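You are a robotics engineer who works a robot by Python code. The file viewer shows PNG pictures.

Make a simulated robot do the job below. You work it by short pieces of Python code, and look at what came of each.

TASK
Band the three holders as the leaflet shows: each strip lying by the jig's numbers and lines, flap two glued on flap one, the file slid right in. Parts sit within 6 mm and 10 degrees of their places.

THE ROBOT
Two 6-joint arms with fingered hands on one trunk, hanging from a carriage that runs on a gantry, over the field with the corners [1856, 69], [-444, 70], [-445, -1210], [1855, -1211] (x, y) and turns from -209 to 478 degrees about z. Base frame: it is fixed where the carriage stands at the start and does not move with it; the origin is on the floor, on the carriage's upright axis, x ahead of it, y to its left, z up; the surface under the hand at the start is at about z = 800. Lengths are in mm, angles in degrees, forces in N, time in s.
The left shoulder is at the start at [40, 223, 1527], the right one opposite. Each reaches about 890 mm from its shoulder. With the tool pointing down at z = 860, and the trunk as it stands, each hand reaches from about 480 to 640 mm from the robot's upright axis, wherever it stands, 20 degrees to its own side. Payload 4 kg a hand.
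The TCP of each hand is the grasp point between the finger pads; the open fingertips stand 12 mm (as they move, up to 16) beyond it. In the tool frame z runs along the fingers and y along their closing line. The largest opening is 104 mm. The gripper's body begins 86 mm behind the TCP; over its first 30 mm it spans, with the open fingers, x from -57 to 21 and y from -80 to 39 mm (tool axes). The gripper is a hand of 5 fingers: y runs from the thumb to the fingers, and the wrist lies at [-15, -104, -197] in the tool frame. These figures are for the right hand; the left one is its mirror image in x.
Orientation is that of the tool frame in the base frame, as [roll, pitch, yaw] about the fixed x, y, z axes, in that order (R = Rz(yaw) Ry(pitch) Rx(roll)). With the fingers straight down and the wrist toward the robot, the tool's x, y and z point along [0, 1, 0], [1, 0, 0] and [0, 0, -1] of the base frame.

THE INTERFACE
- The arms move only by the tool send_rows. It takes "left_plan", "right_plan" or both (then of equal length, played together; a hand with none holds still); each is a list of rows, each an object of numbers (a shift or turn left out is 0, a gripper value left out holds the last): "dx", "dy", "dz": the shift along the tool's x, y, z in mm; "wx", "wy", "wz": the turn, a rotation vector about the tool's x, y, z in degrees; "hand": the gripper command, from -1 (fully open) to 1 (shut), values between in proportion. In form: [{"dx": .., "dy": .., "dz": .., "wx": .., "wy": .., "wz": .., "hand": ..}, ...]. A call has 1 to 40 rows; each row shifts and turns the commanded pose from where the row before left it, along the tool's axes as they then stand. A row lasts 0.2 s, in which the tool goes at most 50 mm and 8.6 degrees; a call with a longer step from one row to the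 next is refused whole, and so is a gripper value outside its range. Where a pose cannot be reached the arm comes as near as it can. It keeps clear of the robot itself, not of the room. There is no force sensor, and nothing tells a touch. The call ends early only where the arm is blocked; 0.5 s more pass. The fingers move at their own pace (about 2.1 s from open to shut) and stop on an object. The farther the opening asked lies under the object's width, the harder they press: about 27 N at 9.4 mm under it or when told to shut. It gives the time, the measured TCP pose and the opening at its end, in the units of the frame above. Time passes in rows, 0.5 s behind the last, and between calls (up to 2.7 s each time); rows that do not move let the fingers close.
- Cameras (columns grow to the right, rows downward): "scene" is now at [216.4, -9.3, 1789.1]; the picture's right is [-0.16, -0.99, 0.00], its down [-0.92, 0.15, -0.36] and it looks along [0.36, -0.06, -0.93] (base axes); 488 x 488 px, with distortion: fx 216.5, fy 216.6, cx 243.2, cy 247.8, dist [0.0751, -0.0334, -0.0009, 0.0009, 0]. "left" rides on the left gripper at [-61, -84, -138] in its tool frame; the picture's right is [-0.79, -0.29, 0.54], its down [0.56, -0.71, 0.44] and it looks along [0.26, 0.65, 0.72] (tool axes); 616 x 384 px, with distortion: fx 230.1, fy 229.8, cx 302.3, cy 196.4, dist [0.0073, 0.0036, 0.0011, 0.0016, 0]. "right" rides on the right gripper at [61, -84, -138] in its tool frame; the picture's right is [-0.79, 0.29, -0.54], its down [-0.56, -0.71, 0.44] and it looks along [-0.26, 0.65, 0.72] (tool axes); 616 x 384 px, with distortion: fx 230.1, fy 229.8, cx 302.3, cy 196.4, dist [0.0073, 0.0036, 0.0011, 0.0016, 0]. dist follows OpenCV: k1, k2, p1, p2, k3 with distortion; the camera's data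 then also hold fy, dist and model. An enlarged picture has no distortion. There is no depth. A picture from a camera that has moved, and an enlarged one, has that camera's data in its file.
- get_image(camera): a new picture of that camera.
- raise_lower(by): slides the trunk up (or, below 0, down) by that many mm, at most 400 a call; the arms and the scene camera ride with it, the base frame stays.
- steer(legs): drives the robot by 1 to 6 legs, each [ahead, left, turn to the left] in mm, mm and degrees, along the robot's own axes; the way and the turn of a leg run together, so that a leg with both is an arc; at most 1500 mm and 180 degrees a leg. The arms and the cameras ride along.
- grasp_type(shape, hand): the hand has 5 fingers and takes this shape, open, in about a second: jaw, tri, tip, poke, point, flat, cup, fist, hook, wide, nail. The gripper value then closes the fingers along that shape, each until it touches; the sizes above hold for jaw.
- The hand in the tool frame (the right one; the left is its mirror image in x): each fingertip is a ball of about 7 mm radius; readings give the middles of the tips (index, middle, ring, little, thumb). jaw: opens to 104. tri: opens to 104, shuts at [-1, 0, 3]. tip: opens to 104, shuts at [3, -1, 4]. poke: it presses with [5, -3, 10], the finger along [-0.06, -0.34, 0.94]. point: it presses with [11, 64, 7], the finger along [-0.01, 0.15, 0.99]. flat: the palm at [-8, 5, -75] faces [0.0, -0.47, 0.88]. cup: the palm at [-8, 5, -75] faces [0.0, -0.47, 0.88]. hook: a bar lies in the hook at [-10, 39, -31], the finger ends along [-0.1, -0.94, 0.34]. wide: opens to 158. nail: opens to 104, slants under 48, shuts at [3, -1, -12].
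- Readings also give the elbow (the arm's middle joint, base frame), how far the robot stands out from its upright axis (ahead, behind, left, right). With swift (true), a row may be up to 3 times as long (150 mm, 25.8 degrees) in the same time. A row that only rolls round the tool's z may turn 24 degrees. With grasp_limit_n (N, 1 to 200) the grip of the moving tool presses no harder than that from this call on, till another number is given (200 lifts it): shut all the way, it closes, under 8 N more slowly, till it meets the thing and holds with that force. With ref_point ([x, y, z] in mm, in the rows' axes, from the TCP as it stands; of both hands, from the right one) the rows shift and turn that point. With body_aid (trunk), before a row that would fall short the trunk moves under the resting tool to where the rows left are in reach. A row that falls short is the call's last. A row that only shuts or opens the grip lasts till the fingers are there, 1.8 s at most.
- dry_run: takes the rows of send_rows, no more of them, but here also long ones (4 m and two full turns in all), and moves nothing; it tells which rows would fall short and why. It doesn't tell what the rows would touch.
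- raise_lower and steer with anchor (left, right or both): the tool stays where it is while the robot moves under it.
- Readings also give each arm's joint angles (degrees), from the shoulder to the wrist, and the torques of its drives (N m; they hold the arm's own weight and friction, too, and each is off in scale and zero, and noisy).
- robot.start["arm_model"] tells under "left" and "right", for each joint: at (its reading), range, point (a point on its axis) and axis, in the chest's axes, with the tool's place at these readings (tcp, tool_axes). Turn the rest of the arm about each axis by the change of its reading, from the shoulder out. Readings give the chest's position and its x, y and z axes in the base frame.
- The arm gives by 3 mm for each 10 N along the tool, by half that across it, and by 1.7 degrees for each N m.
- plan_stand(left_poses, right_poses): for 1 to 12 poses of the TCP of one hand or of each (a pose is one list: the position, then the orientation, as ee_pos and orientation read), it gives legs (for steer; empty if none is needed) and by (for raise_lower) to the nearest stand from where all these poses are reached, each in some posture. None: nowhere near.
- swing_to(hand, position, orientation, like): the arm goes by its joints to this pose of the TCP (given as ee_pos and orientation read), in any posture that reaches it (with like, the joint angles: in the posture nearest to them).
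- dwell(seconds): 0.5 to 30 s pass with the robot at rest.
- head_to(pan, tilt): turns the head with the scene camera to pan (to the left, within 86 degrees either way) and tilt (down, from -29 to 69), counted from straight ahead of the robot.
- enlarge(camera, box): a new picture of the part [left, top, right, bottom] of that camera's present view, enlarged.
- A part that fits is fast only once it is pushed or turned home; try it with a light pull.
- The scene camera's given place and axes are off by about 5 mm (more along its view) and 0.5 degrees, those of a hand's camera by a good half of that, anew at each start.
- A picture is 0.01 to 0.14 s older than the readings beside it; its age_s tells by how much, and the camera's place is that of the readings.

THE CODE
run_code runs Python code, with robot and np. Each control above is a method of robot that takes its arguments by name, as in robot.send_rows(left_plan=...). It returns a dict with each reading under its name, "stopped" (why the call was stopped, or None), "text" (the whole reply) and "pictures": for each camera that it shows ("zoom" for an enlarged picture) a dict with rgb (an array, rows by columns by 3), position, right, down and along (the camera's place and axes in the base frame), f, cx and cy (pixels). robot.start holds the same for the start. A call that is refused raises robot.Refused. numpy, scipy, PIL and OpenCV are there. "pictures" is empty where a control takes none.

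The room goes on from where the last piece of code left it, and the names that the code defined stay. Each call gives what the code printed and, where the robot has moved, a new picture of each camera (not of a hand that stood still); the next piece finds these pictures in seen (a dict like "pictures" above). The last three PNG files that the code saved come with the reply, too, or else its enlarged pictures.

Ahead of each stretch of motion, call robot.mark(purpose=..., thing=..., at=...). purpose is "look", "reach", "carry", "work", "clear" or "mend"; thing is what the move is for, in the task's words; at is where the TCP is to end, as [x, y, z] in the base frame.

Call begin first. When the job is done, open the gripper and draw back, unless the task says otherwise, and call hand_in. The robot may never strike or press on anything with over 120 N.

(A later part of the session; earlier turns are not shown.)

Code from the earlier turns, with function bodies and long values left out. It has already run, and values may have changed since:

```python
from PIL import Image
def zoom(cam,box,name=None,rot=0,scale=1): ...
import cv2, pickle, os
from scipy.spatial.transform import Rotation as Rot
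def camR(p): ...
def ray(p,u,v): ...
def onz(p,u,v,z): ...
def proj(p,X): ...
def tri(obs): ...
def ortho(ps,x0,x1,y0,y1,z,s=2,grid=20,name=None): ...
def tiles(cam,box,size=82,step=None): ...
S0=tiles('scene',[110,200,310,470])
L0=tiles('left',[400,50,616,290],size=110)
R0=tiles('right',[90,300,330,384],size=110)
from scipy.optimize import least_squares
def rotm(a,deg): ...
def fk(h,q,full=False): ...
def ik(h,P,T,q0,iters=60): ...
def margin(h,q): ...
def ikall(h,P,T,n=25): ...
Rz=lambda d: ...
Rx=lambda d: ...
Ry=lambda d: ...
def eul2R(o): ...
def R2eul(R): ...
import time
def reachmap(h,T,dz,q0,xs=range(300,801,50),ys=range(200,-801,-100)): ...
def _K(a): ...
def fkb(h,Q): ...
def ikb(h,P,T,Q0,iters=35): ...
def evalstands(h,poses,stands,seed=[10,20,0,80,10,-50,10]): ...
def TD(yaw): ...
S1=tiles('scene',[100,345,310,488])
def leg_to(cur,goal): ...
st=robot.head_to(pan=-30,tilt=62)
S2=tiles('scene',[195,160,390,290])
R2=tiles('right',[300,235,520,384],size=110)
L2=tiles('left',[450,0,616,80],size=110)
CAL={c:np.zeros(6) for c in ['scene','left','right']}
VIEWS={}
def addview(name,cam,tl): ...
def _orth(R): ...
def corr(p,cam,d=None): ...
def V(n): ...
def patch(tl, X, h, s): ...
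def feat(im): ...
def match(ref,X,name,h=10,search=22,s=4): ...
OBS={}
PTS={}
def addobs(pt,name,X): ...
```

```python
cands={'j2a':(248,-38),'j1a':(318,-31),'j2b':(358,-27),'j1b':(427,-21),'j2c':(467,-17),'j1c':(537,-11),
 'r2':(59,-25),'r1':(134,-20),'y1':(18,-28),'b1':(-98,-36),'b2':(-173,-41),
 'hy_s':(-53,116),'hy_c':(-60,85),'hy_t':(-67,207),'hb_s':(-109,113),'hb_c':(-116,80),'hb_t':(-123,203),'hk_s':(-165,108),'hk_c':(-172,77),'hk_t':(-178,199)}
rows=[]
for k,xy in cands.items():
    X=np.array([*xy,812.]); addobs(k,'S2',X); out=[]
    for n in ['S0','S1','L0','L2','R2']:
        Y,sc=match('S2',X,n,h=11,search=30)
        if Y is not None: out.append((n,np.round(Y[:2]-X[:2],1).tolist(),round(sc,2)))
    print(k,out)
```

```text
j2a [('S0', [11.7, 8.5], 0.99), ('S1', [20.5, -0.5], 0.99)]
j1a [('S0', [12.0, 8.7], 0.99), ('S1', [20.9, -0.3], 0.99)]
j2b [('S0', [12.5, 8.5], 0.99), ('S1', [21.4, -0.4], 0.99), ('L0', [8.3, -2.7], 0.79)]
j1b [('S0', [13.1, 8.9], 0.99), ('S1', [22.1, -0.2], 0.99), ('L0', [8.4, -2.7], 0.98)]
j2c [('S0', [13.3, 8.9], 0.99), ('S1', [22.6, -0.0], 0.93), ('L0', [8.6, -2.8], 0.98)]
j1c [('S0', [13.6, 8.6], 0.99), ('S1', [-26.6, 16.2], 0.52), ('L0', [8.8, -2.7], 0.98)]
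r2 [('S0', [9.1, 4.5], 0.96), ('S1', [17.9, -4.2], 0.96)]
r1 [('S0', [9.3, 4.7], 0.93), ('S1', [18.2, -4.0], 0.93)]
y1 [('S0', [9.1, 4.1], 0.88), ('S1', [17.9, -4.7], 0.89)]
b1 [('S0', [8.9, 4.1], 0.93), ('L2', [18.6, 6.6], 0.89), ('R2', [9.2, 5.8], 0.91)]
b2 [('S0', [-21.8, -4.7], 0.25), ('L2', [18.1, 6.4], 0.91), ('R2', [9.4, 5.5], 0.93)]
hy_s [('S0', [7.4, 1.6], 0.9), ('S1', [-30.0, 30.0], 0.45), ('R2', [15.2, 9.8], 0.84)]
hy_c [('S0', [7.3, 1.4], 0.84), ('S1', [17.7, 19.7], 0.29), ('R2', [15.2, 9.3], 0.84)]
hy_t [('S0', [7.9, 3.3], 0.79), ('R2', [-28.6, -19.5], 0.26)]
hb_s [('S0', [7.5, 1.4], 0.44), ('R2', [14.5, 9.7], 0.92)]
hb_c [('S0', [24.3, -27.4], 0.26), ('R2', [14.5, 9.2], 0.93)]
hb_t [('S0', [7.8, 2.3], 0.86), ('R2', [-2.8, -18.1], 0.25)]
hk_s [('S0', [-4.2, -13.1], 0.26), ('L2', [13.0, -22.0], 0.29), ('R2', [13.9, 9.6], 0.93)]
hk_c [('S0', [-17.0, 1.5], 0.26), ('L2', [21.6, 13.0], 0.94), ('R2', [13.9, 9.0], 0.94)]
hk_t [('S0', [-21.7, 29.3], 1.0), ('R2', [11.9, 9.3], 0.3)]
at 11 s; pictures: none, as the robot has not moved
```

```python
for k,xy in cands.items():
    X=np.array([*xy,812.])
    for n in ['S0','S1','L0','L2','R2']:
        Y,sc=match('S2',X,n,h=11,search=30)
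        if Y is not None and 0.78<sc<0.999: addobs(k,n,Y)
for k in list(PTS):
    if sum(1 for o in OBS if o[0]==k)<2:
        del PTS[k]; OBS={o:v for o,v in OBS.items() if o[0]!=k}
GROUPS=[lambda k:k[0]=='j' and len(k)==3, lambda k:k[0]=='h' and k[2]=='_']
def bundle(verbose=True,extra=None):
    pk=list(PTS); vk=[v for v in VIEWS if any(o[1]==v for o in OBS)]; ck=list(CAL)
    pi={k:i for i,k in enumerate(pk)}; vi={k:i for i,k in enumerate(vk)}
    base={n:(np.array(VIEWS[n]['tiles'][0]['position'],float),_orth(camR(VIEWS[n]['tiles'][0]))) for n in vk}
    ob=list(OBS.items()); op=np.array([pi[o[0]] for o,_ in ob]); ov=np.array([vi[o[1]] for o,_ in ob]); oc=np.array([c for _,c in ob])
    B0=np.array([base[n][0] for n in vk]); BR=np.array([base[n][1] for n in vk]); vc=np.array([ck.index(VIEWS[n]['cam']) for n in vk])
    sigc=np.array([[4,4,7,.5,.5,.5] if c=='scene' else [2.5,2.5,4,.3,.3,.3] for c in ck])
    sigv=np.array([[.4,.4,.4,.08,.08,.08] if VIEWS[n]['cam']=='scene' else [.3,.3,.3,.07,.07,.07] for n in vk])
    gs=[[pi[k] for k in pk if g(k)] for g in GROUPS]
    def un(x): return x[:18].reshape(3,6),x[18:18+6*len(vk)].reshape(-1,6),x[18+6*len(vk):].reshape(-1,3)
    def res(x,split=False):
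        C,D,P=un(x); c=C[vc]+D
        R=BR@Rot.from_rotvec(np.radians(c[:,3:])).as_matrix(); o=B0+np.einsum('nij,nj->ni',BR,c[:,:3])
        pc=np.einsum('nji,nj->ni',R[ov],P[op]-o[ov]); e=(pc[:,:2]/pc[:,2:]-oc)*pc[:,2:]
        sg=0.1+pc[:,2:]*0.0003
        if split: return e
        r=[(e/sg).ravel(),(C/sigc).ravel(),(D/sigv).ravel()]
        for g in gs:
            if len(g)>1: r.append((P[g,2]-P[g,2].mean())/0.15)
        if extra: r.append(extra(C,D,P,pi))
        return np.concatenate(r)
    x0=np.r_[np.array([CAL[c] for c in ck]).ravel(),np.array([VIEWS[n]['d'] for n in vk]).ravel(),np.array([PTS[k] for k in pk]).ravel()]
    s=least_squares(res,x0,loss='soft_l1',f_scale=3.0,x_scale='jac',max_nfev=40)
    C,D,P=un(s.x)
    for i,c in enumerate(ck): CAL[c]=C[i].copy()
    for n in vk: VIEWS[n]['d']=D[vi[n]].copy()
    for k in pk: PTS[k]=P[pi[k]].copy()
    e=res(s.x,True)
    try: sd=np.sqrt(np.diag(np.linalg.inv(s.jac.T@s.jac)))
    except: sd=np.zeros(len(x0))
    sC,sD,sP=un(sd)
    if verbose:
        for i,c in enumerate(ck): print(c,C[i],'sd',sC[i])
        for n in vk: print(n,D[vi[n]],'rms %.2f'%np.sqrt((e[ov==vi[n]]**2).mean()),(ov==vi[n]).sum())
        if verbose>1:
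            for k in pk: print(k,PTS[k],sP[pi[k]])
    return e
bundle(2);
```

```text
scene [ 2.68  2.16  2.14  0.04  0.39 -0.08] sd [1.78 1.84 3.05 0.09 0.12 0.16]
left [-1.19  0.24  1.26 -0.06 -0.17  0.  ] sd [2.06 1.88 2.41 0.16 0.2  0.18]
right [-0.09  2.36 -6.83 -0.23  0.02  0.08] sd [1.84 1.85 2.38 0.19 0.2  0.17]
S0 [-0.03 -0.05 -0.07  0.01 -0.02 -0.  ] rms 0.13 14
S1 [ 0.07  0.1   0.02 -0.05  0.04 -0.05] rms 0.05 8
S2 [-0.02 -0.03  0.06  0.04 -0.01  0.05] rms 0.14 19
L0 [-0.01 -0.04 -0.    0.02 -0.   -0.01] rms 0.03 4
L2 [-0.    0.04  0.01 -0.02 -0.01  0.01] rms 0.03 3
R2 [-0.    0.03 -0.03 -0.01  0.    0.  ] rms 0.03 8
j2a [257.97 -38.31 810.72] [0.99 1.05 3.12]
j1a [328.19 -31.27 810.72] [1.16 1.13 3.12]
j2b [368.52 -27.43 810.72] [1.27 1.18 3.11]
j1b [437.8  -21.36 810.72] [1.46 1.28 3.12]
j2c [478.01 -17.33 810.73] [1.59 1.35 3.12]
j1c [548.4  -11.31 810.71] [1.84 1.48 3.12]
r2 [ 67.71 -28.99 818.99] [0.89 1.12 3.16]
r1 [142.23 -23.93 818.76] [0.88 1.09 3.17]
y1 [ 27.11 -32.33 819.6 ] [0.92 1.16 3.15]
b1 [-87.99 -39.95 819.04] [1.12 1.3  2.98]
b2 [-161.99  -44.9   819.06] [1.27 1.44 2.95]
hy_s [-42.98 107.18 824.59] [1.3  1.66 3.12]
hy_c [-49.94  76.54 824.63] [1.24 1.58 3.11]
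hy_t [-56.18 197.83 824.55] [1.52 1.94 3.11]
hb_s [-98.08 104.32 824.57] [1.37 1.76 3.11]
hb_c [-104.96   71.8   824.58] [1.31 1.66 3.11]
hb_t [-111.32  193.18  824.57] [1.6  2.   3.11]
hk_s [-153.09   99.39  824.59] [1.44 1.83 3.11]
hk_c [-159.97   68.82  824.59] [1.39 1.75 3.11]
at 11 s; pictures: none, as the robot has not moved
```

```python
CH=np.array(st['chest position']); HD=np.degrees(np.arctan2(st['chest axes'][0][1],st['chest axes'][0][0]))
poses=[((-89,-40,823),TD(3.8)),((-89,-40,890),TD(3.8)),((26,-32,823),TD(3.8)),((141,-24,823),TD(3.8)),((330,0,823),TD(5.3)),((440,10,823),TD(5.3)),((550,20,823),TD(5.3)),((550,20,880),TD(5.3))]
for z in [1340,1380,1420]:
    sc,Q=evalstands('right',poses,[(CH[0],CH[1],HD,z)]); print(z,np.round(sc)); 
    if z==1380: print(np.round(Q[0]))
print(robot.swing_to.__doc__)
```

```text
1340 [[10.  8. 22. 38. 62. 62. -2. 51.]]
1380 [[ 11.   9.  22.  36.  60.  56. -34.  36.]]
[[ 23. -12.   0.  56. -35. -49.  41.]
 [ 22. -14.   0.  70. -32. -61.  33.]
 [ 14.  -1.   0.  72. -19. -53.  31.]
 [  7.  13.   0.  79.  -3. -53.  27.]
 [ -0.  37.   0.  73.  27. -40.  18.]
 [  2.  46.   0.  58.  51. -34.  -3.]
 [ 23.  50.   0.  23.  79. -38. -46.]
 [ 13.  56.   0.  38.  77. -40. -32.]]
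1420 [[ 13.  11.  22.  35.  56.  42. -48. -26.]]
None
at 11 s; pictures: none, as the robot has not moved
```

```python
def show(s,h='right'):
    print('stopped:',s['stopped'],'| t',s['clock'],'| pos',s[h+'_ee_pos'],'ori',s[h+'_orientation'],'open',s[h+'_opening'],s[h+'_shape'])
    print('   q',s[h+'_joint angles'],'chest',s['chest position'],'tips',s[h+'_fingertips'])
robot.mark(purpose='reach',thing='blue strip',at=[-89,-40,900])
st=robot.grasp_type(shape='tri',hand='right'); show(st)
st=robot.swing_to(hand='right',position=[-89,-40,1087],orientation=R2eul(TD(3.8)).tolist(),like=[22,-14,0,70,-32,-61,33]); show(st)
st=robot.raise_lower(by=-187); show(st)
```

```text
stopped: None | t 11.6 | pos [-340.4, -152.7, 981.4] ori [-180.0, -0.1, -152.4] open 103.9 tri
   q [56.9, -21.6, 0.0, 2.3, 137.2, 30.7, -133.8] chest [17.3, -670.8, 1527.1] tips [[10.3, 57.8, 3.0], [-10.3, 60.3, 3.9], [-26.5, -6.8, -51.3], [-42.2, -9.6, -56.1], [-0.6, -58.8, 1.9]]
Traceback (most recent call last):
  File "code18", line 7, in <module>
    st=robot.swing_to(hand='right',position=[-89,-40,1087],orientation=R2eul(TD(3.8)).tolist(),like=[22,-14,0,70,-32,-61,33]); show(st)
Refused: it found no way there; nothing moved
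at 12 s; pictures: scene
```

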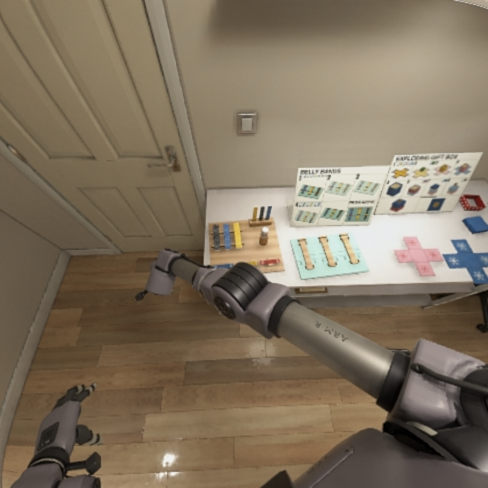

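```python
def chest(s): return np.array(s['chest position'],float),np.array(s['chest axes'],float).T
def pose(s,h='right'): return np.array(s[h+'_ee_pos'],float),eul2R(s[h+'_orientation'])
def rows_from(P0,R0,seq):
    rows=[]; P,R=np.array(P0,float),R0
    for it in seq:
        Pn,Rn=np.array(it[0],float),it[1]; d=R.T@(Pn-P); w=np.degrees(Rot.from_matrix(R.T@Rn).as_rotvec())
        r=dict(dx=d[0],dy=d[1],dz=d[2],wx=w[0],wy=w[1],wz=w[2])
        if len(it)>2 and it[2] is not None: r['hand']=it[2]
        rows.append({k:round(float(v),4) for k,v in r.items()}); P,R=Pn,Rn
    return rows
C,RC=chest(st); q0=np.array(st['right_joint angles']); q1=np.array([22,-14,0,70,-32,-61,33.])
for s in np.linspace(0,1,9):
    P,T=fk('right',q0+(q1-q0)*s); print(np.round(q0+(q1-q0)*s),np.round(RC@P+C),np.round(R2eul(RC@T)))
P0,R0=pose(st)
r=robot.dry_run(right_plan=rows_from(P0,R0,[((-89,-40,1087),TD(3.8))])); print(r['text'])
print([np.round(q) for q in ikall('right',RC.T@(np.array([-89,-40,1087])-C),RC.T@TD(3.8),20)])
```

```text
[  57.  -22.    0.    2.  137.   31. -134.] [-339. -152.  981.] [ 180.    0. -152.]
[  53.  -21.    0.   11.  116.   19. -113.] [-360.  -94. 1003.] [ 163.   -6. -153.]
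[ 48. -20.   0.  19.  95.   8. -92.] [-376.  -66. 1030.] [ 150.  -13. -146.]
[ 44. -19.   0.  28.  74.  -4. -71.] [-379.  -61. 1047.] [ 144.  -17. -136.]
[ 39. -18.   0.  36.  53. -15. -50.] [-363.  -67. 1046.] [ 146.  -19. -130.]
[ 35. -17.   0.  45.  31. -27. -30.] [-325.  -71. 1032.] [ 155.  -20. -130.]
[ 31. -16.   0.  53.  10. -38.  -9.] [-263.  -67. 1017.] [ 168.  -17. -139.]
[ 26. -15.   0.  62. -11. -50.  12.] [-183.  -56. 1014.] [ 179.  -10. -155.]
[ 22. -14.   0.  70. -32. -61.  33.] [ -91.  -44. 1035.] [-179.    0. -176.]
right hand would fall short: row 1 (row 1: joint 2, 3 at its end (1 is at the shoulder); short by 294.0 mm and 24.0 degrees; the last pose is in reach with the trunk moved by -200.0 mm; with body_aid the robot looks for a place from which the rows are in reach)
right fingertips at the last pose, as now bent (base frame): [[-104.0, 17.0, 1084.0], [-83.0, 20.0, 1083.0], [-63.0, -45.0, 1138.0], [-47.0, -47.0, 1143.0], [-85.0, -99.0, 1085.0]]
[array([ 23., -15.,   0.,  78., -31., -68.,  29.])]
at 12 s; pictures: scene
```

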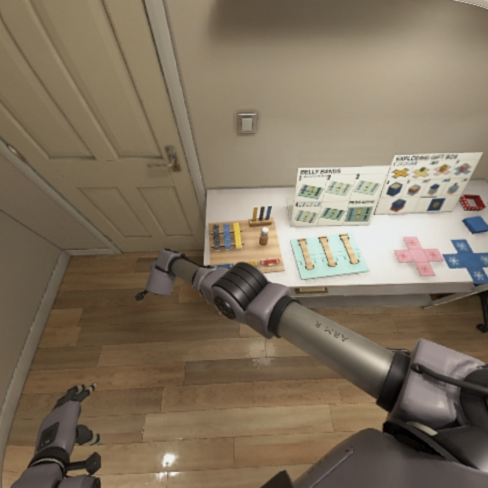

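```python
def ps(poses,h='right'):
    r=robot.plan_stand(**{h+'_poses':[list(map(float,p))+R2eul(R).tolist() for p,R in poses]})
    return r.get('legs'),r.get('by')
t0=time.time()
for z in [1087,1040,1000,950]:
  for x in [-89,26,141,330]:
    sc,Q=evalstands('right',[((x,-40,z),TD(3.8))],[(CH[0],CH[1],HD,CH[2])])
    print(x,z,ps([((x,-40,z),TD(3.8))]),np.round(sc),np.round(Q[0,0]))
print(time.time()-t0)
print(ps(poses))
```

```text
-89 1087 ([[0.0, 75.0, 0.0]], 0.0) [[8.]] [ 23. -15.   0.  78. -31. -68.  29.]
26 1087 ([], 0.0) [[21.]] [ 15.  -2.   0.  94. -17. -74.  23.]
141 1087 ([], 0.0) [[40.]] [  5.  17.   0. 103.   1. -74.  28.]
330 1087 ([], 0.0) [[42.]] [-22.  60.   0. 102.  28. -46.  50.]
-89 1040 ([[0.0, 0.0, 15.0]], 0.0) [[9.]] [ 22. -14.   0.  70. -32. -61.  33.]
26 1040 ([], 0.0) [[21.]] [ 13.  -2.   0.  87. -17. -66.  26.]
141 1040 ([], 0.0) [[38.]] [  4.  15.   0.  96.  -1. -66.  28.]
330 1040 ([], 0.0) [[49.]] [-16.  49.   0.  95.  25. -46.  39.]
-89 1000 ([[0.0, 0.0, 15.0]], 0.0) [[10.]] [ 22. -13.   0.  63. -33. -54.  37.]
26 1000 ([], 0.0) [[21.]] [ 12.  -2.   0.  80. -18. -59.  28.]
141 1000 ([], 0.0) [[37.]] [  4.  14.   0.  89.  -3. -59.  28.]
330 1000 ([], 0.0) [[54.]] [-12.  42.   0.  88.  23. -43.  33.]
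-89 950 ([[150.0, 0.0, 0.0]], 0.0) [[12.]] [ 24. -11.   0.  50. -37. -45.  45.]
26 950 ([], -100.0) [[22.]] [ 13.  -1.   0.  69. -20. -49.  32.]
141 950 ([], -100.0) [[35.]] [  5.  12.   0.  78.  -5. -50.  28.]
330 950 ([], -100.0) [[58.]] [ -8.  36.   0.  78.  22. -38.  26.]
6.447247266769409
(None, None)
at 12 s; pictures: scene
```

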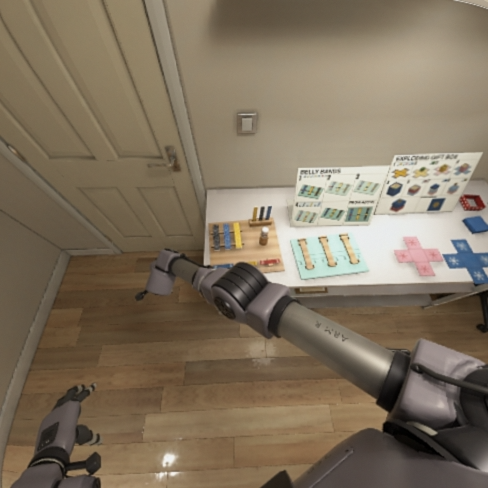

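```python
poses=[((26,-32,820),TD(3.8)),((26,-32,890),TD(3.8)),((141,-24,820),TD(3.8)),((330,0,820),TD(5.3)),((550,20,820),TD(5.3)),((550,20,860),TD(5.3))]
for z in [1220,1260,1300]:
    sc,Q=evalstands('right',poses,[(CH[0],CH[1],HD,z)]); print(z,np.round(sc)); print(np.round(Q[0][[0,1,4,5]]))
    print([ps([(np.array(p)+[0,0,CH[2]-z],R)]) for p,R in poses])
```

```text
1220 [[22. 21. 35. 44. 50. -2.]]
[[ 18.  -1.   0.  97. -16. -80.  22.]
 [ 23.  -2.   0. 103. -16. -92.  19.]
 [-16.  76.   0.  65.  88. -33.  -7.]
 [-48. 102.   0.  61. 151. -20. -34.]]
[([], 0.0), ([], 0.0), ([], 0.0), ([], 0.0), ([[-75.0, -150.0, 0.0]], 0.0), ([[-75.0, -150.0, 0.0]], 0.0)]
1260 [[22. 21. 41. 50. 55. 50.]]
[[ 16.  -1.   0.  92. -16. -74.  24.]
 [ 20.  -2.   0. 100. -16. -85.  20.]
 [ -4.  66.   0.  57.  81. -38. -14.]
 [-16.  76.   0.  65.  88. -33.  -7.]]
[([], 0.0), ([], 0.0), ([], 0.0), ([], 0.0), ([[-75.0, -225.0, 0.0]], 0.0), ([[-75.0, -150.0, 0.0]], 0.0)]
1300 [[22. 22. 39. 56. 45. 55.]]
[[ 14.  -1.   0.  86. -17. -67.  26.]
 [ 17.  -1.   0.  96. -16. -79.  22.]
 [  6.  59.   0.  47.  78. -39. -24.]
 [ -4.  66.   0.  57.  81. -38. -14.]]
[([], 0.0), ([], 0.0), ([], 0.0), ([], 0.0), ([[0.0, -150.0, 0.0]], 0.0), ([[-75.0, -225.0, 0.0]], 0.0)]
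at 12 s; pictures: scene
```

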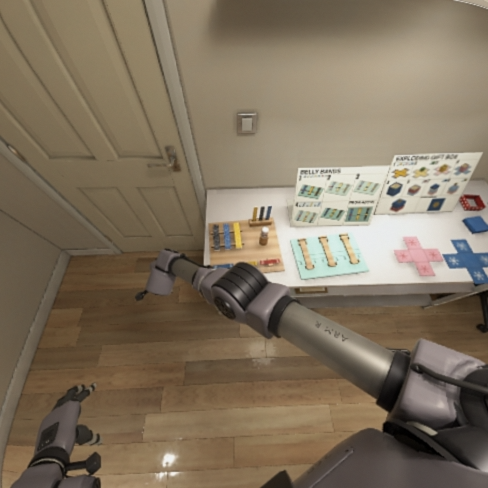

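```python
robot.mark(purpose='reach',thing='yellow strip',at=[26,-32,895])
st=robot.swing_to(hand='right',position=[26,-32,1100],orientation=R2eul(TD(3.8)).tolist(),like=[16,-2,0,95,-17,-76,22]); show(st)
st=robot.raise_lower(by=-205); show(st)
```

```text
stopped: None | t 15.7 | pos [26.8, -32.5, 1101.0] ori [179.8, -0.1, -176.2] open 103.7 tri
   q [16.0, -1.2, 0.0, 94.0, -15.7, -75.8, 23.0] chest [17.3, -670.8, 1527.4] tips [[10.3, 57.8, 3.0], [-10.3, 60.3, 3.9], [-25.9, -6.6, -55.0], [-42.7, -10.0, -62.0], [0.5, -60.0, 1.5]]
stopped: None | t 18.8 | pos [27.1, -31.4, 895.4] ori [179.9, 0.0, -176.1] open 103.7 tri
   q [16.1, -1.2, 0.0, 93.8, -15.7, -75.6, 22.9] chest [15.6, -669.4, 1323.0] tips [[10.3, 57.8, 3.0], [-10.3, 60.3, 3.9], [-25.9, -6.6, -55.0], [-42.7, -10.0, -62.0], [0.5, -60.0, 1.5]]
at 19 s; pictures: scene, right, left
```

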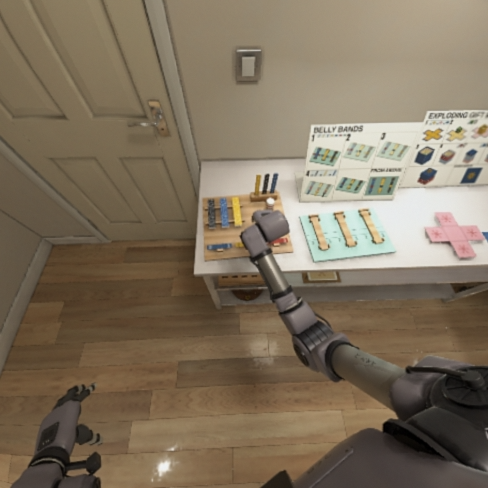

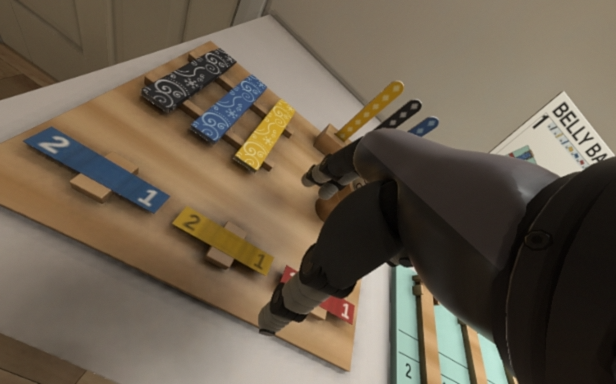

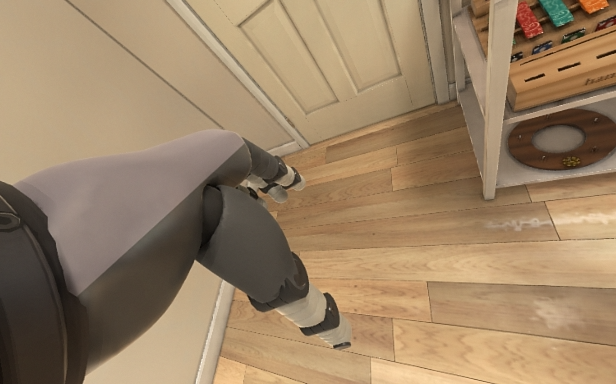

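```python
addview('R3','right',tiles('right',[10,30,520,384],size=150))
addview('S3','scene',tiles('scene',[195,165,405,275]))
# reference patches: the view in which each point was first taken
def refpatch_match(k,name,h=10,search=6,s=4):
    best=(None,0)
    for (kk,ref) in list(OBS):
        if kk!=k or ref==name: continue
        p=V(ref)[0]; c=OBS[(kk,ref)]; d=camR(p)@np.r_[c,1]; z=PTS[k][2]; X=p['position']+d*(z-p['position'][2])/d[2]
        Y,sc=match(ref,X,name,h=h,search=search,s=s)
        if Y is not None and best[1]<sc<0.9995: best=(Y,sc)
    return best
def autoobs(name,keys=None,thr=0.85,search=6):
    out=[]
    for k in (keys or list(PTS)):
        Y,sc=refpatch_match(k,name,search=search)
        if Y is not None and sc>thr: addobs(k,name,Y); out.append((k,np.round(Y-PTS[k],1)[:2].tolist(),round(sc,2)))
    return out
print(autoobs('R3')); print(autoobs('S3'))
bundle(2);
ortho(V('R3'),-200,180,-100,230,818,s=3,grid=20,name='a.png');
```

```text
[('j2a', [1.6, 2.5], 0.97), ('r1', [1.7, 2.6], 0.96), ('y1', [0.9, 2.4], 0.89), ('b1', [0.5, 2.5], 0.96), ('b2', [-0.2, 2.5], 0.98), ('hy_s', [0.6, 4.2], 0.93), ('hy_c', [0.6, 3.8], 0.91), ('hb_s', [-0.1, 4.1], 0.98), ('hb_c', [-0.2, 3.7], 0.98), ('hk_s', [-0.8, 4.1], 0.96), ('hk_c', [-0.9, 3.7], 0.97)]
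[('j2a', [0.7, -0.7], 0.99), ('j1a', [0.8, -0.7], 1.0), ('j2b', [0.7, -0.4], 0.99), ('j1b', [0.7, -0.4], 0.99), ('j2c', [0.8, -0.4], 0.99), ('j1c', [0.8, -0.3], 0.99), ('r1', [0.6, -0.8], 0.94), ('b1', [0.6, -0.9], 0.94), ('b2', [0.3, -1.0], 0.96), ('hy_s', [0.8, -0.4], 0.93), ('hy_c', [0.6, -0.5], 0.89), ('hy_t', [0.2, -1.5], 0.91), ('hb_s', [0.5, -0.7], 0.97), ('hb_c', [0.3, -0.7], 0.96), ('hb_t', [0.2, -1.4], 0.96), ('hk_s', [0.3, -0.9], 0.96), ('hk_c', [0.2, -0.8], 0.97)]
scene [ 4.04  2.74  2.    0.08  0.26 -0.25] sd [1.22 1.55 2.51 0.07 0.09 0.12]
left [-1.52  1.04 -0.74 -0.13 -0.16 -0.16] sd [1.94 1.73 2.22 0.14 0.19 0.17]
right [-1.5   2.99 -9.1  -0.22  0.05 -0.17] sd [1.54 1.23 1.96 0.11 0.13 0.11]
S0 [-0.02  0.   -0.11 -0.03 -0.03 -0.01] rms 0.17 14
S1 [ 0.04  0.08  0.02 -0.04  0.01 -0.04] rms 0.06 8
S2 [ 0.03 -0.01 -0.    0.03  0.02  0.03] rms 0.11 19
L0 [-0.03 -0.06  0.03  0.02 -0.02 -0.02] rms 0.03 4
L2 [ 0.01  0.07 -0.03 -0.02  0.01  0.02] rms 0.10 3
R2 [ 0.15 -0.04  0.02  0.02  0.05 -0.01] rms 0.04 8
R3 [-0.17  0.08 -0.06 -0.03 -0.04 -0.  ] rms 0.02 11
S3 [-0.01 -0.05  0.1   0.05  0.    0.02] rms 0.12 17
j2a [257.16 -38.34 813.13] [0.81 0.86 2.59]
j1a [327.21 -31.08 813.14] [0.89 0.92 2.59]
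j2b [367.35 -27.01 813.14] [0.94 0.96 2.59]
j1b [436.45 -20.71 813.15] [1.04 1.03 2.59]
j2c [476.56 -16.54 813.15] [1.11 1.08 2.59]
j1c [546.75 -10.28 813.14] [1.24 1.18 2.59]
r2 [ 67.31 -29.75 821.27] [0.8  0.91 2.78]
r1 [141.66 -24.49 821.25] [0.78 0.88 2.6 ]
y1 [ 26.74 -33.2  821.5 ] [0.82 0.93 2.62]
b1 [-87.92 -41.17 821.09] [0.93 1.01 2.59]
b2 [-161.92  -46.37  821.  ] [1.   1.07 2.58]
hy_s [-43.52 105.79 827.15] [1.09 1.23 2.65]
hy_c [-50.4   75.14 827.16] [1.05 1.17 2.65]
hy_t [-57.23 195.87 827.04] [1.27 1.4  2.65]
hb_s [-98.67 102.64 827.1 ] [1.13 1.27 2.65]
hb_c [-105.49   70.08  827.11] [1.09 1.21 2.65]
hb_t [-112.21  191.08  827.07] [1.32 1.44 2.65]
hk_s [-153.61   97.46  827.08] [1.17 1.3  2.65]
hk_c [-160.44   66.81  827.09] [1.14 1.25 2.64]
at 19 s; pictures: a.png
```

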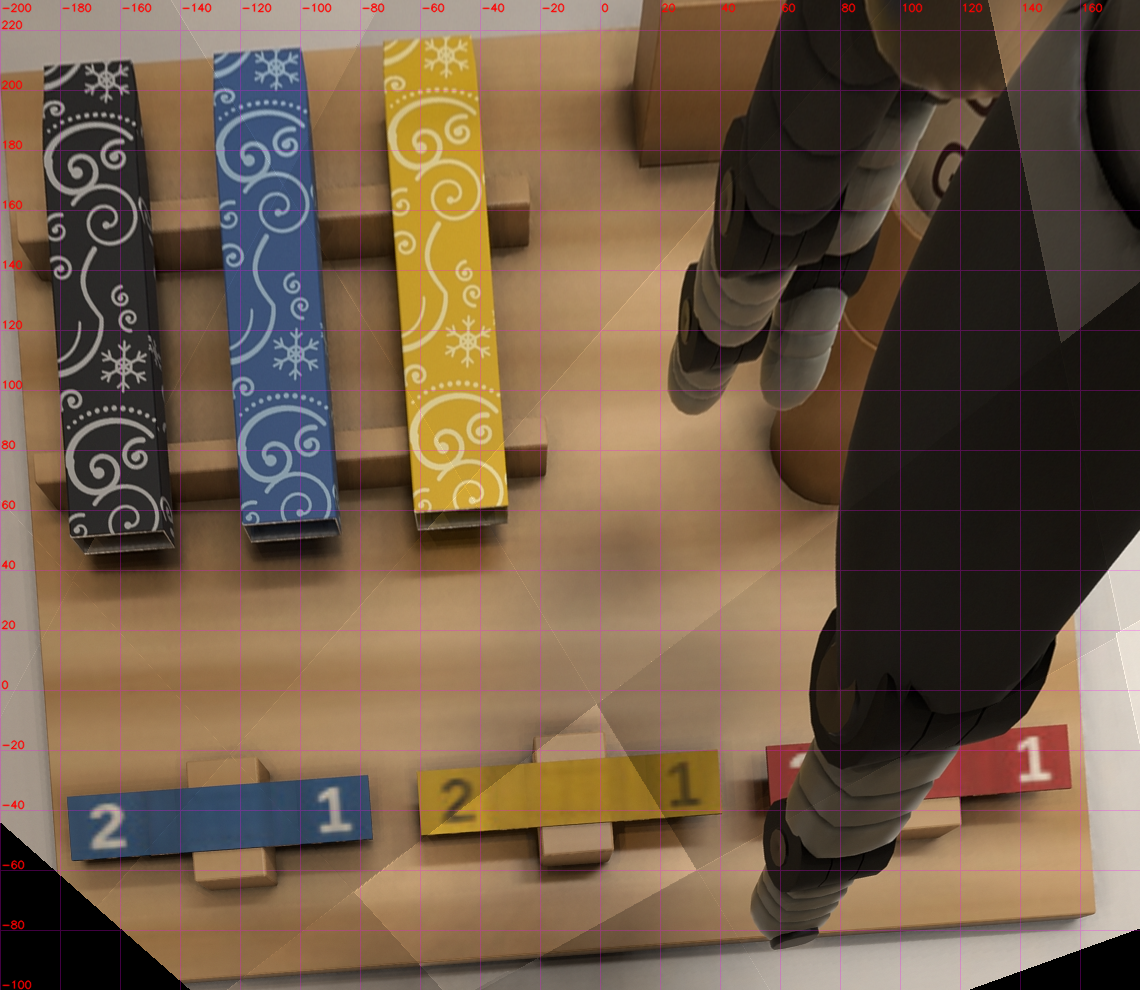

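```python
def tipsW(s,h='right'):
    P,R=pose(s,h); return np.array(s[h+'_fingertips'])@R.T+P
def drawballs(p,cs,r=7,col=(255,0,0),im=None,sc=1):
    if im is None: im=cv2.resize(p['rgb'],None,fx=sc,fy=sc,interpolation=cv2.INTER_CUBIC)
    for c in cs:
        d=c-p['position']; d/=np.linalg.norm(d); a=np.cross(d,[0.3,0.5,1]); a/=np.linalg.norm(a); b=np.cross(d,a)
        t=np.linspace(0,2*np.pi,40); uv=(proj(p,c+r*(np.outer(np.cos(t),a)+np.outer(np.sin(t),b)))+0.5)*sc-0.5
        cv2.polylines(im,[np.round(uv*16).astype(np.int32)],True,col,1,cv2.LINE_AA,4)
        u=(proj(p,c)[0]+0.5)*sc-0.5; cv2.circle(im,(int(round(u[0])),int(round(u[1]))),2,col,-1)
    return im
tw=tipsW(st); ims=[]
for box in [[270,145,380,215],[220,280,330,350]]:
    p=zoom('right',box); im=drawballs(p,tw[[0,1,4]]); im=drawballs(corr(p,'right'),tw[[0,1,4]],col=(0,255,0),im=im); ims.append(im)
tw=tipsW(st,'left'); ims2=[]
for box in [[225,145,335,215],[275,285,385,355]]:
    p=zoom('left',box); im=drawballs(p,tw[[0,1,2,4]]); im=drawballs(corr(p,'left'),tw[[0,1,2,4]],col=(0,255,0),im=im); ims2.append(im)
Image.fromarray(np.vstack([np.hstack(ims),np.hstack(ims2)])).save('a.png')
```

```text
at 19 s; pictures: a.png
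```

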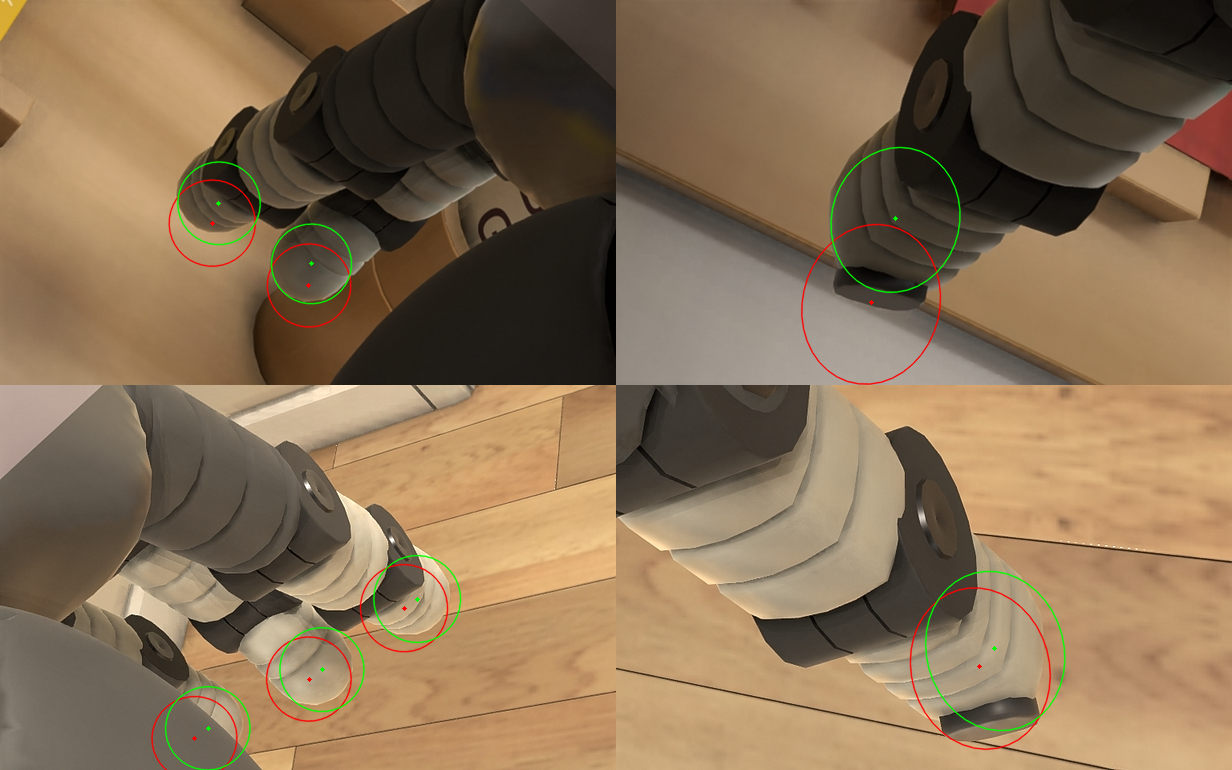

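```python
def plane(ps,O,U,W,u0,u1,w0,w1,s=8,grid=5,name=None,label=None):
    if isinstance(ps,dict): ps=[ps]
    us=np.arange(u0,u1,1/s); ws=np.arange(w1,w0,-1/s); A,B=np.meshgrid(us,ws)
    P=np.array(O,float)+A.reshape(-1,1)*np.array(U,float)+B.reshape(-1,1)*np.array(W,float)
    out=np.zeros(A.shape+(3,),np.uint8)
    ctr=P.mean(0)
    def mg(p):
        u,v=proj(p,ctr)[0]; H,W_=p['rgb'].shape[:2]; return min(u,v,W_-u,H-v)
    for p in sorted(ps,key=mg):
        uv=proj(p,P).reshape(A.shape+(2,)).astype(np.float32); h,w=p['rgb'].shape[:2]
        dep=((P-np.array(p['position']))@np.array(p['along'])).reshape(A.shape)
        m=(uv[...,0]>=1)&(uv[...,0]<=w-2)&(uv[...,1]>=1)&(uv[...,1]<=h-2)&(dep>0)
        if not m.any(): continue
        im=cv2.remap(np.ascontiguousarray(p['rgb']),uv[...,0],uv[...,1],cv2.INTER_CUBIC); out[m]=im[m]
    if grid:
        ov=out.copy(); gu=np.arange(np.ceil(u0/grid)*grid,u1,grid); gw=np.arange(np.ceil(w0/grid)*grid,w1,grid)
        for x in gu: u=int(round((x-u0)*s)); cv2.line(ov,(u,0),(u,out.shape[0]),(255,0,255),1)
        for y in gw: v=int(round((w1-y)*s)); cv2.line(ov,(0,v),(out.shape[1],v),(255,0,255),1)
        out=cv2.addWeighted(ov,0.3,out,0.7,0)
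        for x in gu: u=int(round((x-u0)*s)); cv2.putText(out,'%d'%x,(u+1,11),0,0.35,(255,0,0),1,cv2.LINE_AA)
        for y in gw: v=int(round((w1-y)*s)); cv2.putText(out,'%d'%y,(1,v-2),0,0.35,(255,0,0),1,cv2.LINE_AA)
    if label: cv2.putText(out,label,(30,out.shape[0]-6),0,0.5,(0,255,0),1,cv2.LINE_AA)
    if name: Image.fromarray(out).save(name)
    return out
def save(im,name): Image.fromarray(im).save(name)
TY=np.degrees(np.arctan2(*(PTS['r1']-PTS['b2'])[[1,0]])); JY=np.degrees(np.arctan2(*(PTS['j1c']-PTS['j2a'])[[1,0]])); print(TY,JY)
tu,tv=Rz(TY)[:,0],Rz(TY)[:,1]; EZ=np.array([0,0,1.])
Ob=(PTS['b1']+PTS['b2'])/2; print(Ob)
save(np.vstack([plane(V(n),Ob,tu,tv,-60,60,-30,30,s=8,label=n) for n in ['R3','L2']]),'a.png')
save(np.vstack([plane(V(n),Ob-20*tv,tu,EZ,-30,30,-20,10,s=12,label=n) for n in ['R2','L2','S3']]),'b.png')
ju,jv=Rz(JY)[:,0],Rz(JY)[:,1]
Oj=(PTS['j2b']+PTS['j1b'])/2
save(np.vstack([plane(V(n),Oj+8*EZ,ju,jv,-170,170,-50,150,s=3.2,grid=10,label=n) for n in ['S3','L0']]),'c.png')
```

```text
4.122251449613161 5.534548498014738
[-124.92  -43.77  821.05]
at 19 s; pictures: a.png, b.png, c.png
```

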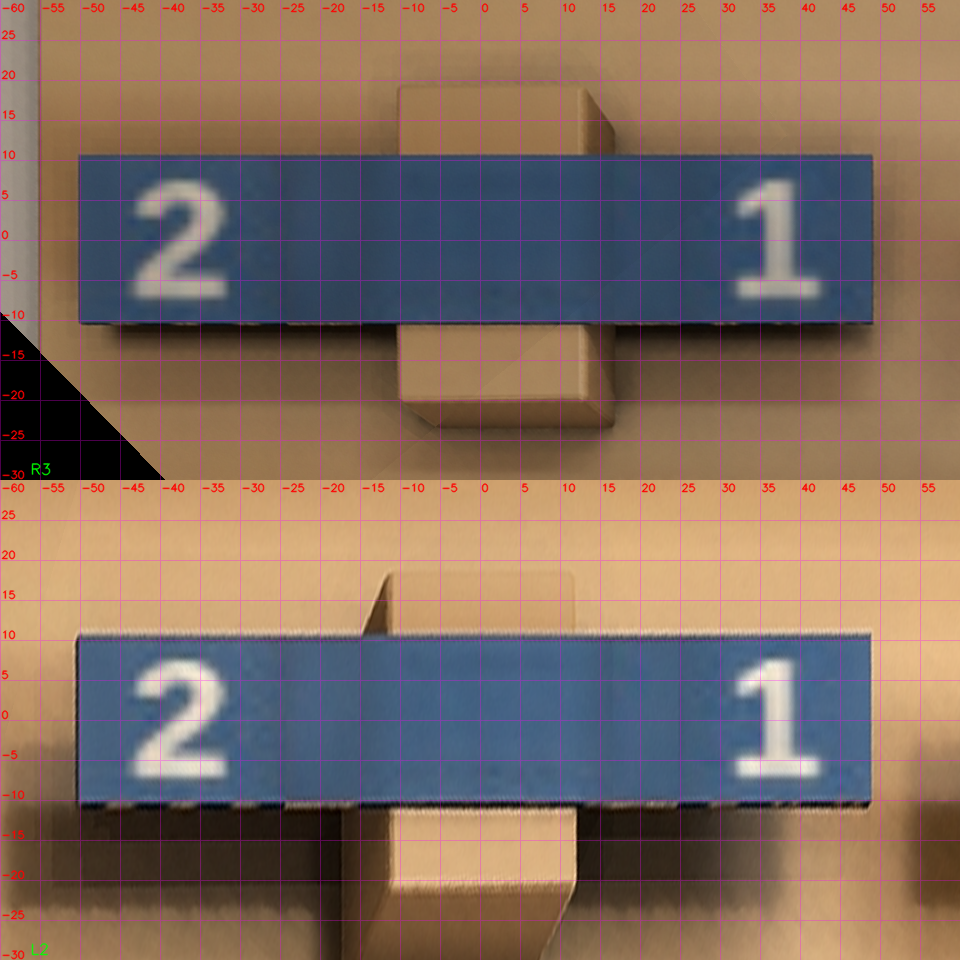

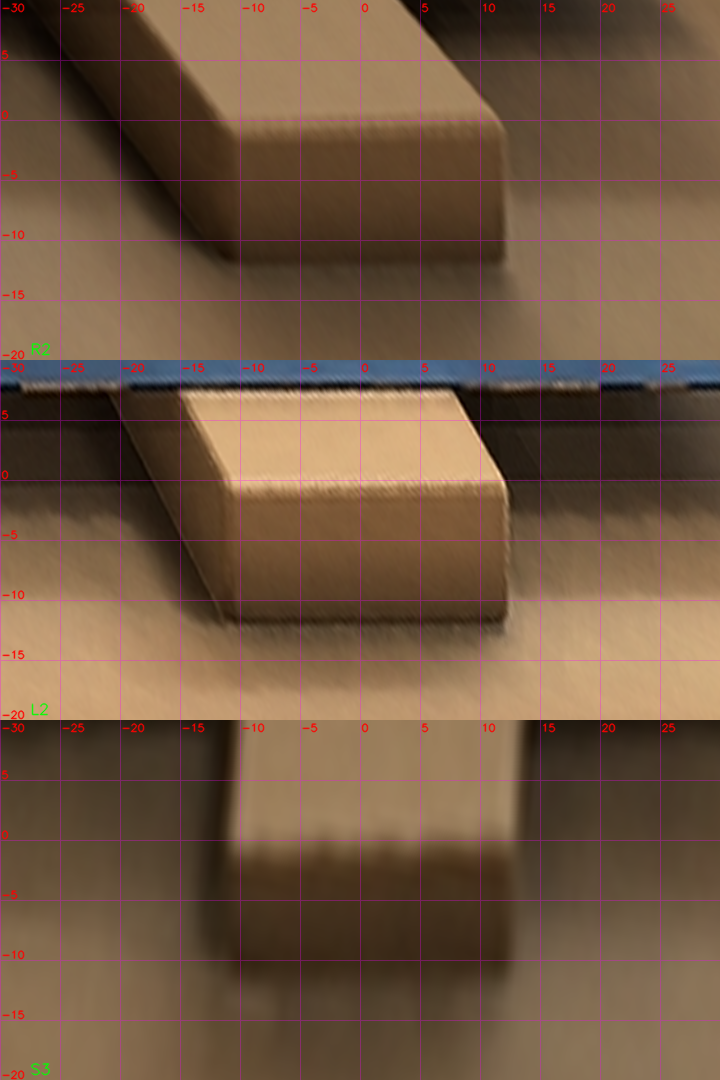

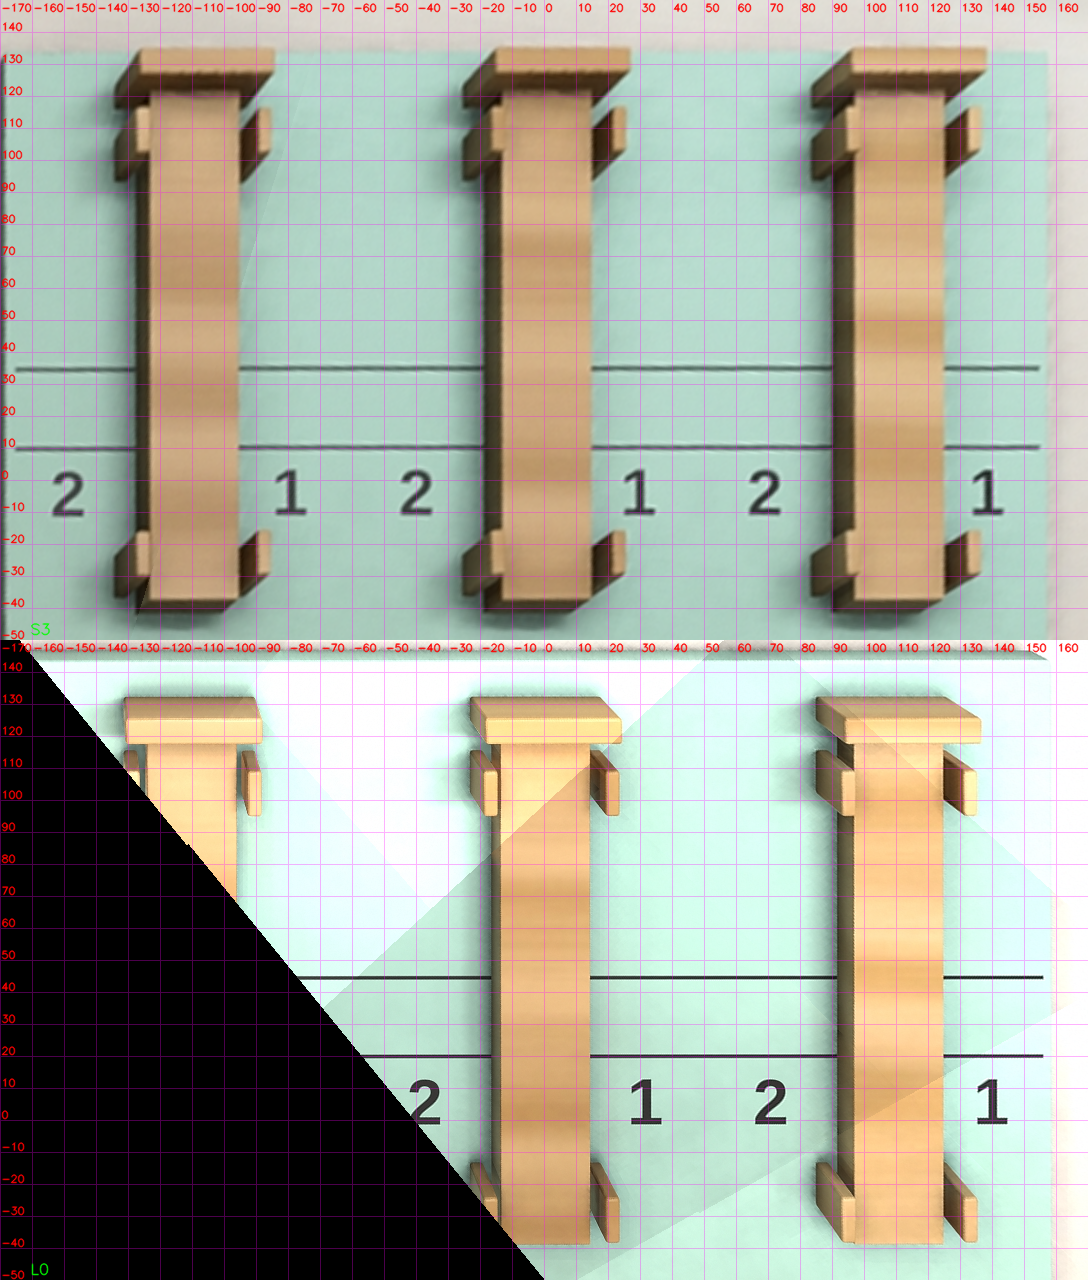

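```python
from scipy.spatial.transform import Slerp
def hv(op): return float(np.clip(1-op/52.,-1,1))
GRIP={'right':-1.0,'left':-1.0}
CMD={}
def sync(h='right'): CMD[h]=pose(st,h)
def path(P0,R0,g0,wps,blend=0.0,acc=14.):
    # wps: dict(p,R,g,v,w) ; returns list of (P,R,g) one per row
    Ps=[np.array(P0,float)];Rs=[R0];Gs=[g0];vs=[];ws=[]
    for w in wps:
        Ps.append(np.array(w.get('p',Ps[-1]),float));Rs.append(w.get('R',Rs[-1]));Gs.append(w.get('g',Gs[-1]));vs.append(w.get('v',40));ws.append(w.get('w',7.5))
    n=len(wps); L=[];VV=[]
    for i in range(n):
        d=np.linalg.norm(Ps[i+1]-Ps[i]); a=np.degrees(Rot.from_matrix(Rs[i].T@Rs[i+1]).magnitude())
        L.append(max(d,a*vs[i]/ws[i],1e-3)); VV.append(vs[i])
    S=np.r_[0,np.cumsum(L)]; m=max(200,int(S[-1]*4)); s=np.linspace(0,S[-1],m); ds=s[1]-s[0]
    P=np.stack([np.interp(s,S,[p[k] for p in Ps]) for k in range(3)],1); G=np.interp(s,S,Gs)
    for i in range(1,n):
        b=min(wps[i-1].get('b',blend),L[i-1]*0.5,L[i]*0.5)
        if b>0:
            A=Ps[i]+(Ps[i-1]-Ps[i])*b/L[i-1]; B=Ps[i]+(Ps[i+1]-Ps[i])*b/L[i]
            mk=(s>S[i]-b)&(s<S[i]+b); t=((s[mk]-S[i]+b)/(2*b))[:,None]; P[mk]=(1-t)**2*A+2*t*(1-t)*Ps[i]+t*t*B
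    v=np.array(VV,float)[np.clip(np.searchsorted(S,s,side='right')-1,0,n-1)]
    v[0]=min(v[0],acc*0.6); v[-1]=min(v[-1],acc*0.4)
    for i in range(1,m): v[i]=min(v[i],np.sqrt(v[i-1]**2+2*acc*ds))
    for i in range(m-2,-1,-1): v[i]=min(v[i],np.sqrt(v[i+1]**2+2*acc*ds))
    t=np.r_[0,np.cumsum(ds/(0.5*(v[1:]+v[:-1])))]; N=max(1,int(np.ceil(t[-1]-1e-6)))
    sk=np.interp(np.linspace(0,t[-1],N+1)[1:],t,s); sl=Slerp(S,Rot.from_matrix(np.array(Rs)))
    return [(np.array([np.interp(x,s,P[:,k]) for k in range(3)]),sl(min(x,S[-1])).as_matrix(),float(np.interp(x,s,G))) for x in sk]
def run(seq,h='right',dry=False,quiet=False,**kw):
    global st
    P0,R0=CMD[h]
    if dry:
        r=robot.dry_run(**{h+'_plan':rows_from(P0,R0,seq[:40])}); print(len(seq),'rows;',r['text'][:600]); return r
    for i in range(0,len(seq),40):
        part=seq[i:i+40]
        st=robot.send_rows(**{h+'_plan':rows_from(*CMD[h],part)},**kw)
        CMD[h]=(np.array(part[-1][0]),part[-1][1]); GRIP[h]=part[-1][2]
        if st['stopped']: print('STOPPED',st['stopped']); break
    P,R=pose(st,h)
    if not quiet:
        show(st,h); print('   rows',len(seq),'meas-cmd',P-CMD[h][0],'rot',np.degrees(Rot.from_matrix(R@CMD[h][1].T).as_rotvec()))
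    return st
def go(wps,h='right',dry=False,blend=0,acc=14.,**kw):
    return run(path(*CMD[h],GRIP[h],wps,blend,acc),h,dry,**kw)
def grip(g,h='right',n=1,**kw): return run([(CMD[h][0],CMD[h][1],g)]*n,h,**kw)
Oy=PTS['y1']-37.3*tu
plane(V('R3'),Oy,tu,tv,-60,60,-30,30,s=8,name='a.png');
sync()
tgt=Oy+35*tu; tgt[2]=852
robot.mark(purpose='reach',thing='yellow strip',at=[tgt[0],tgt[1],823])
go([dict(p=tgt,R=TD(TY),g=hv(40),v=10)]);
```

```text
stopped: None | t 20.3 | pos [25.0, -33.3, 852.5] ori [179.9, 0.0, -176.1] open 41.6 tri
   q [14.2, -1.4, 0.0, 87.8, -16.5, -68.1, 25.1] chest [15.5, -669.4, 1322.9] tips [[8.1, 27.2, 4.1], [-10.3, 27.9, 4.0], [-25.9, -6.6, -55.0], [-42.7, -10.0, -62.0], [-0.5, -28.7, 3.0]]
   rows 5 meas-cmd [0.55 0.06 0.5 ] rot [ 0.1   0.01 -0.22]
at 20 s; pictures: scene, right, a.png
```

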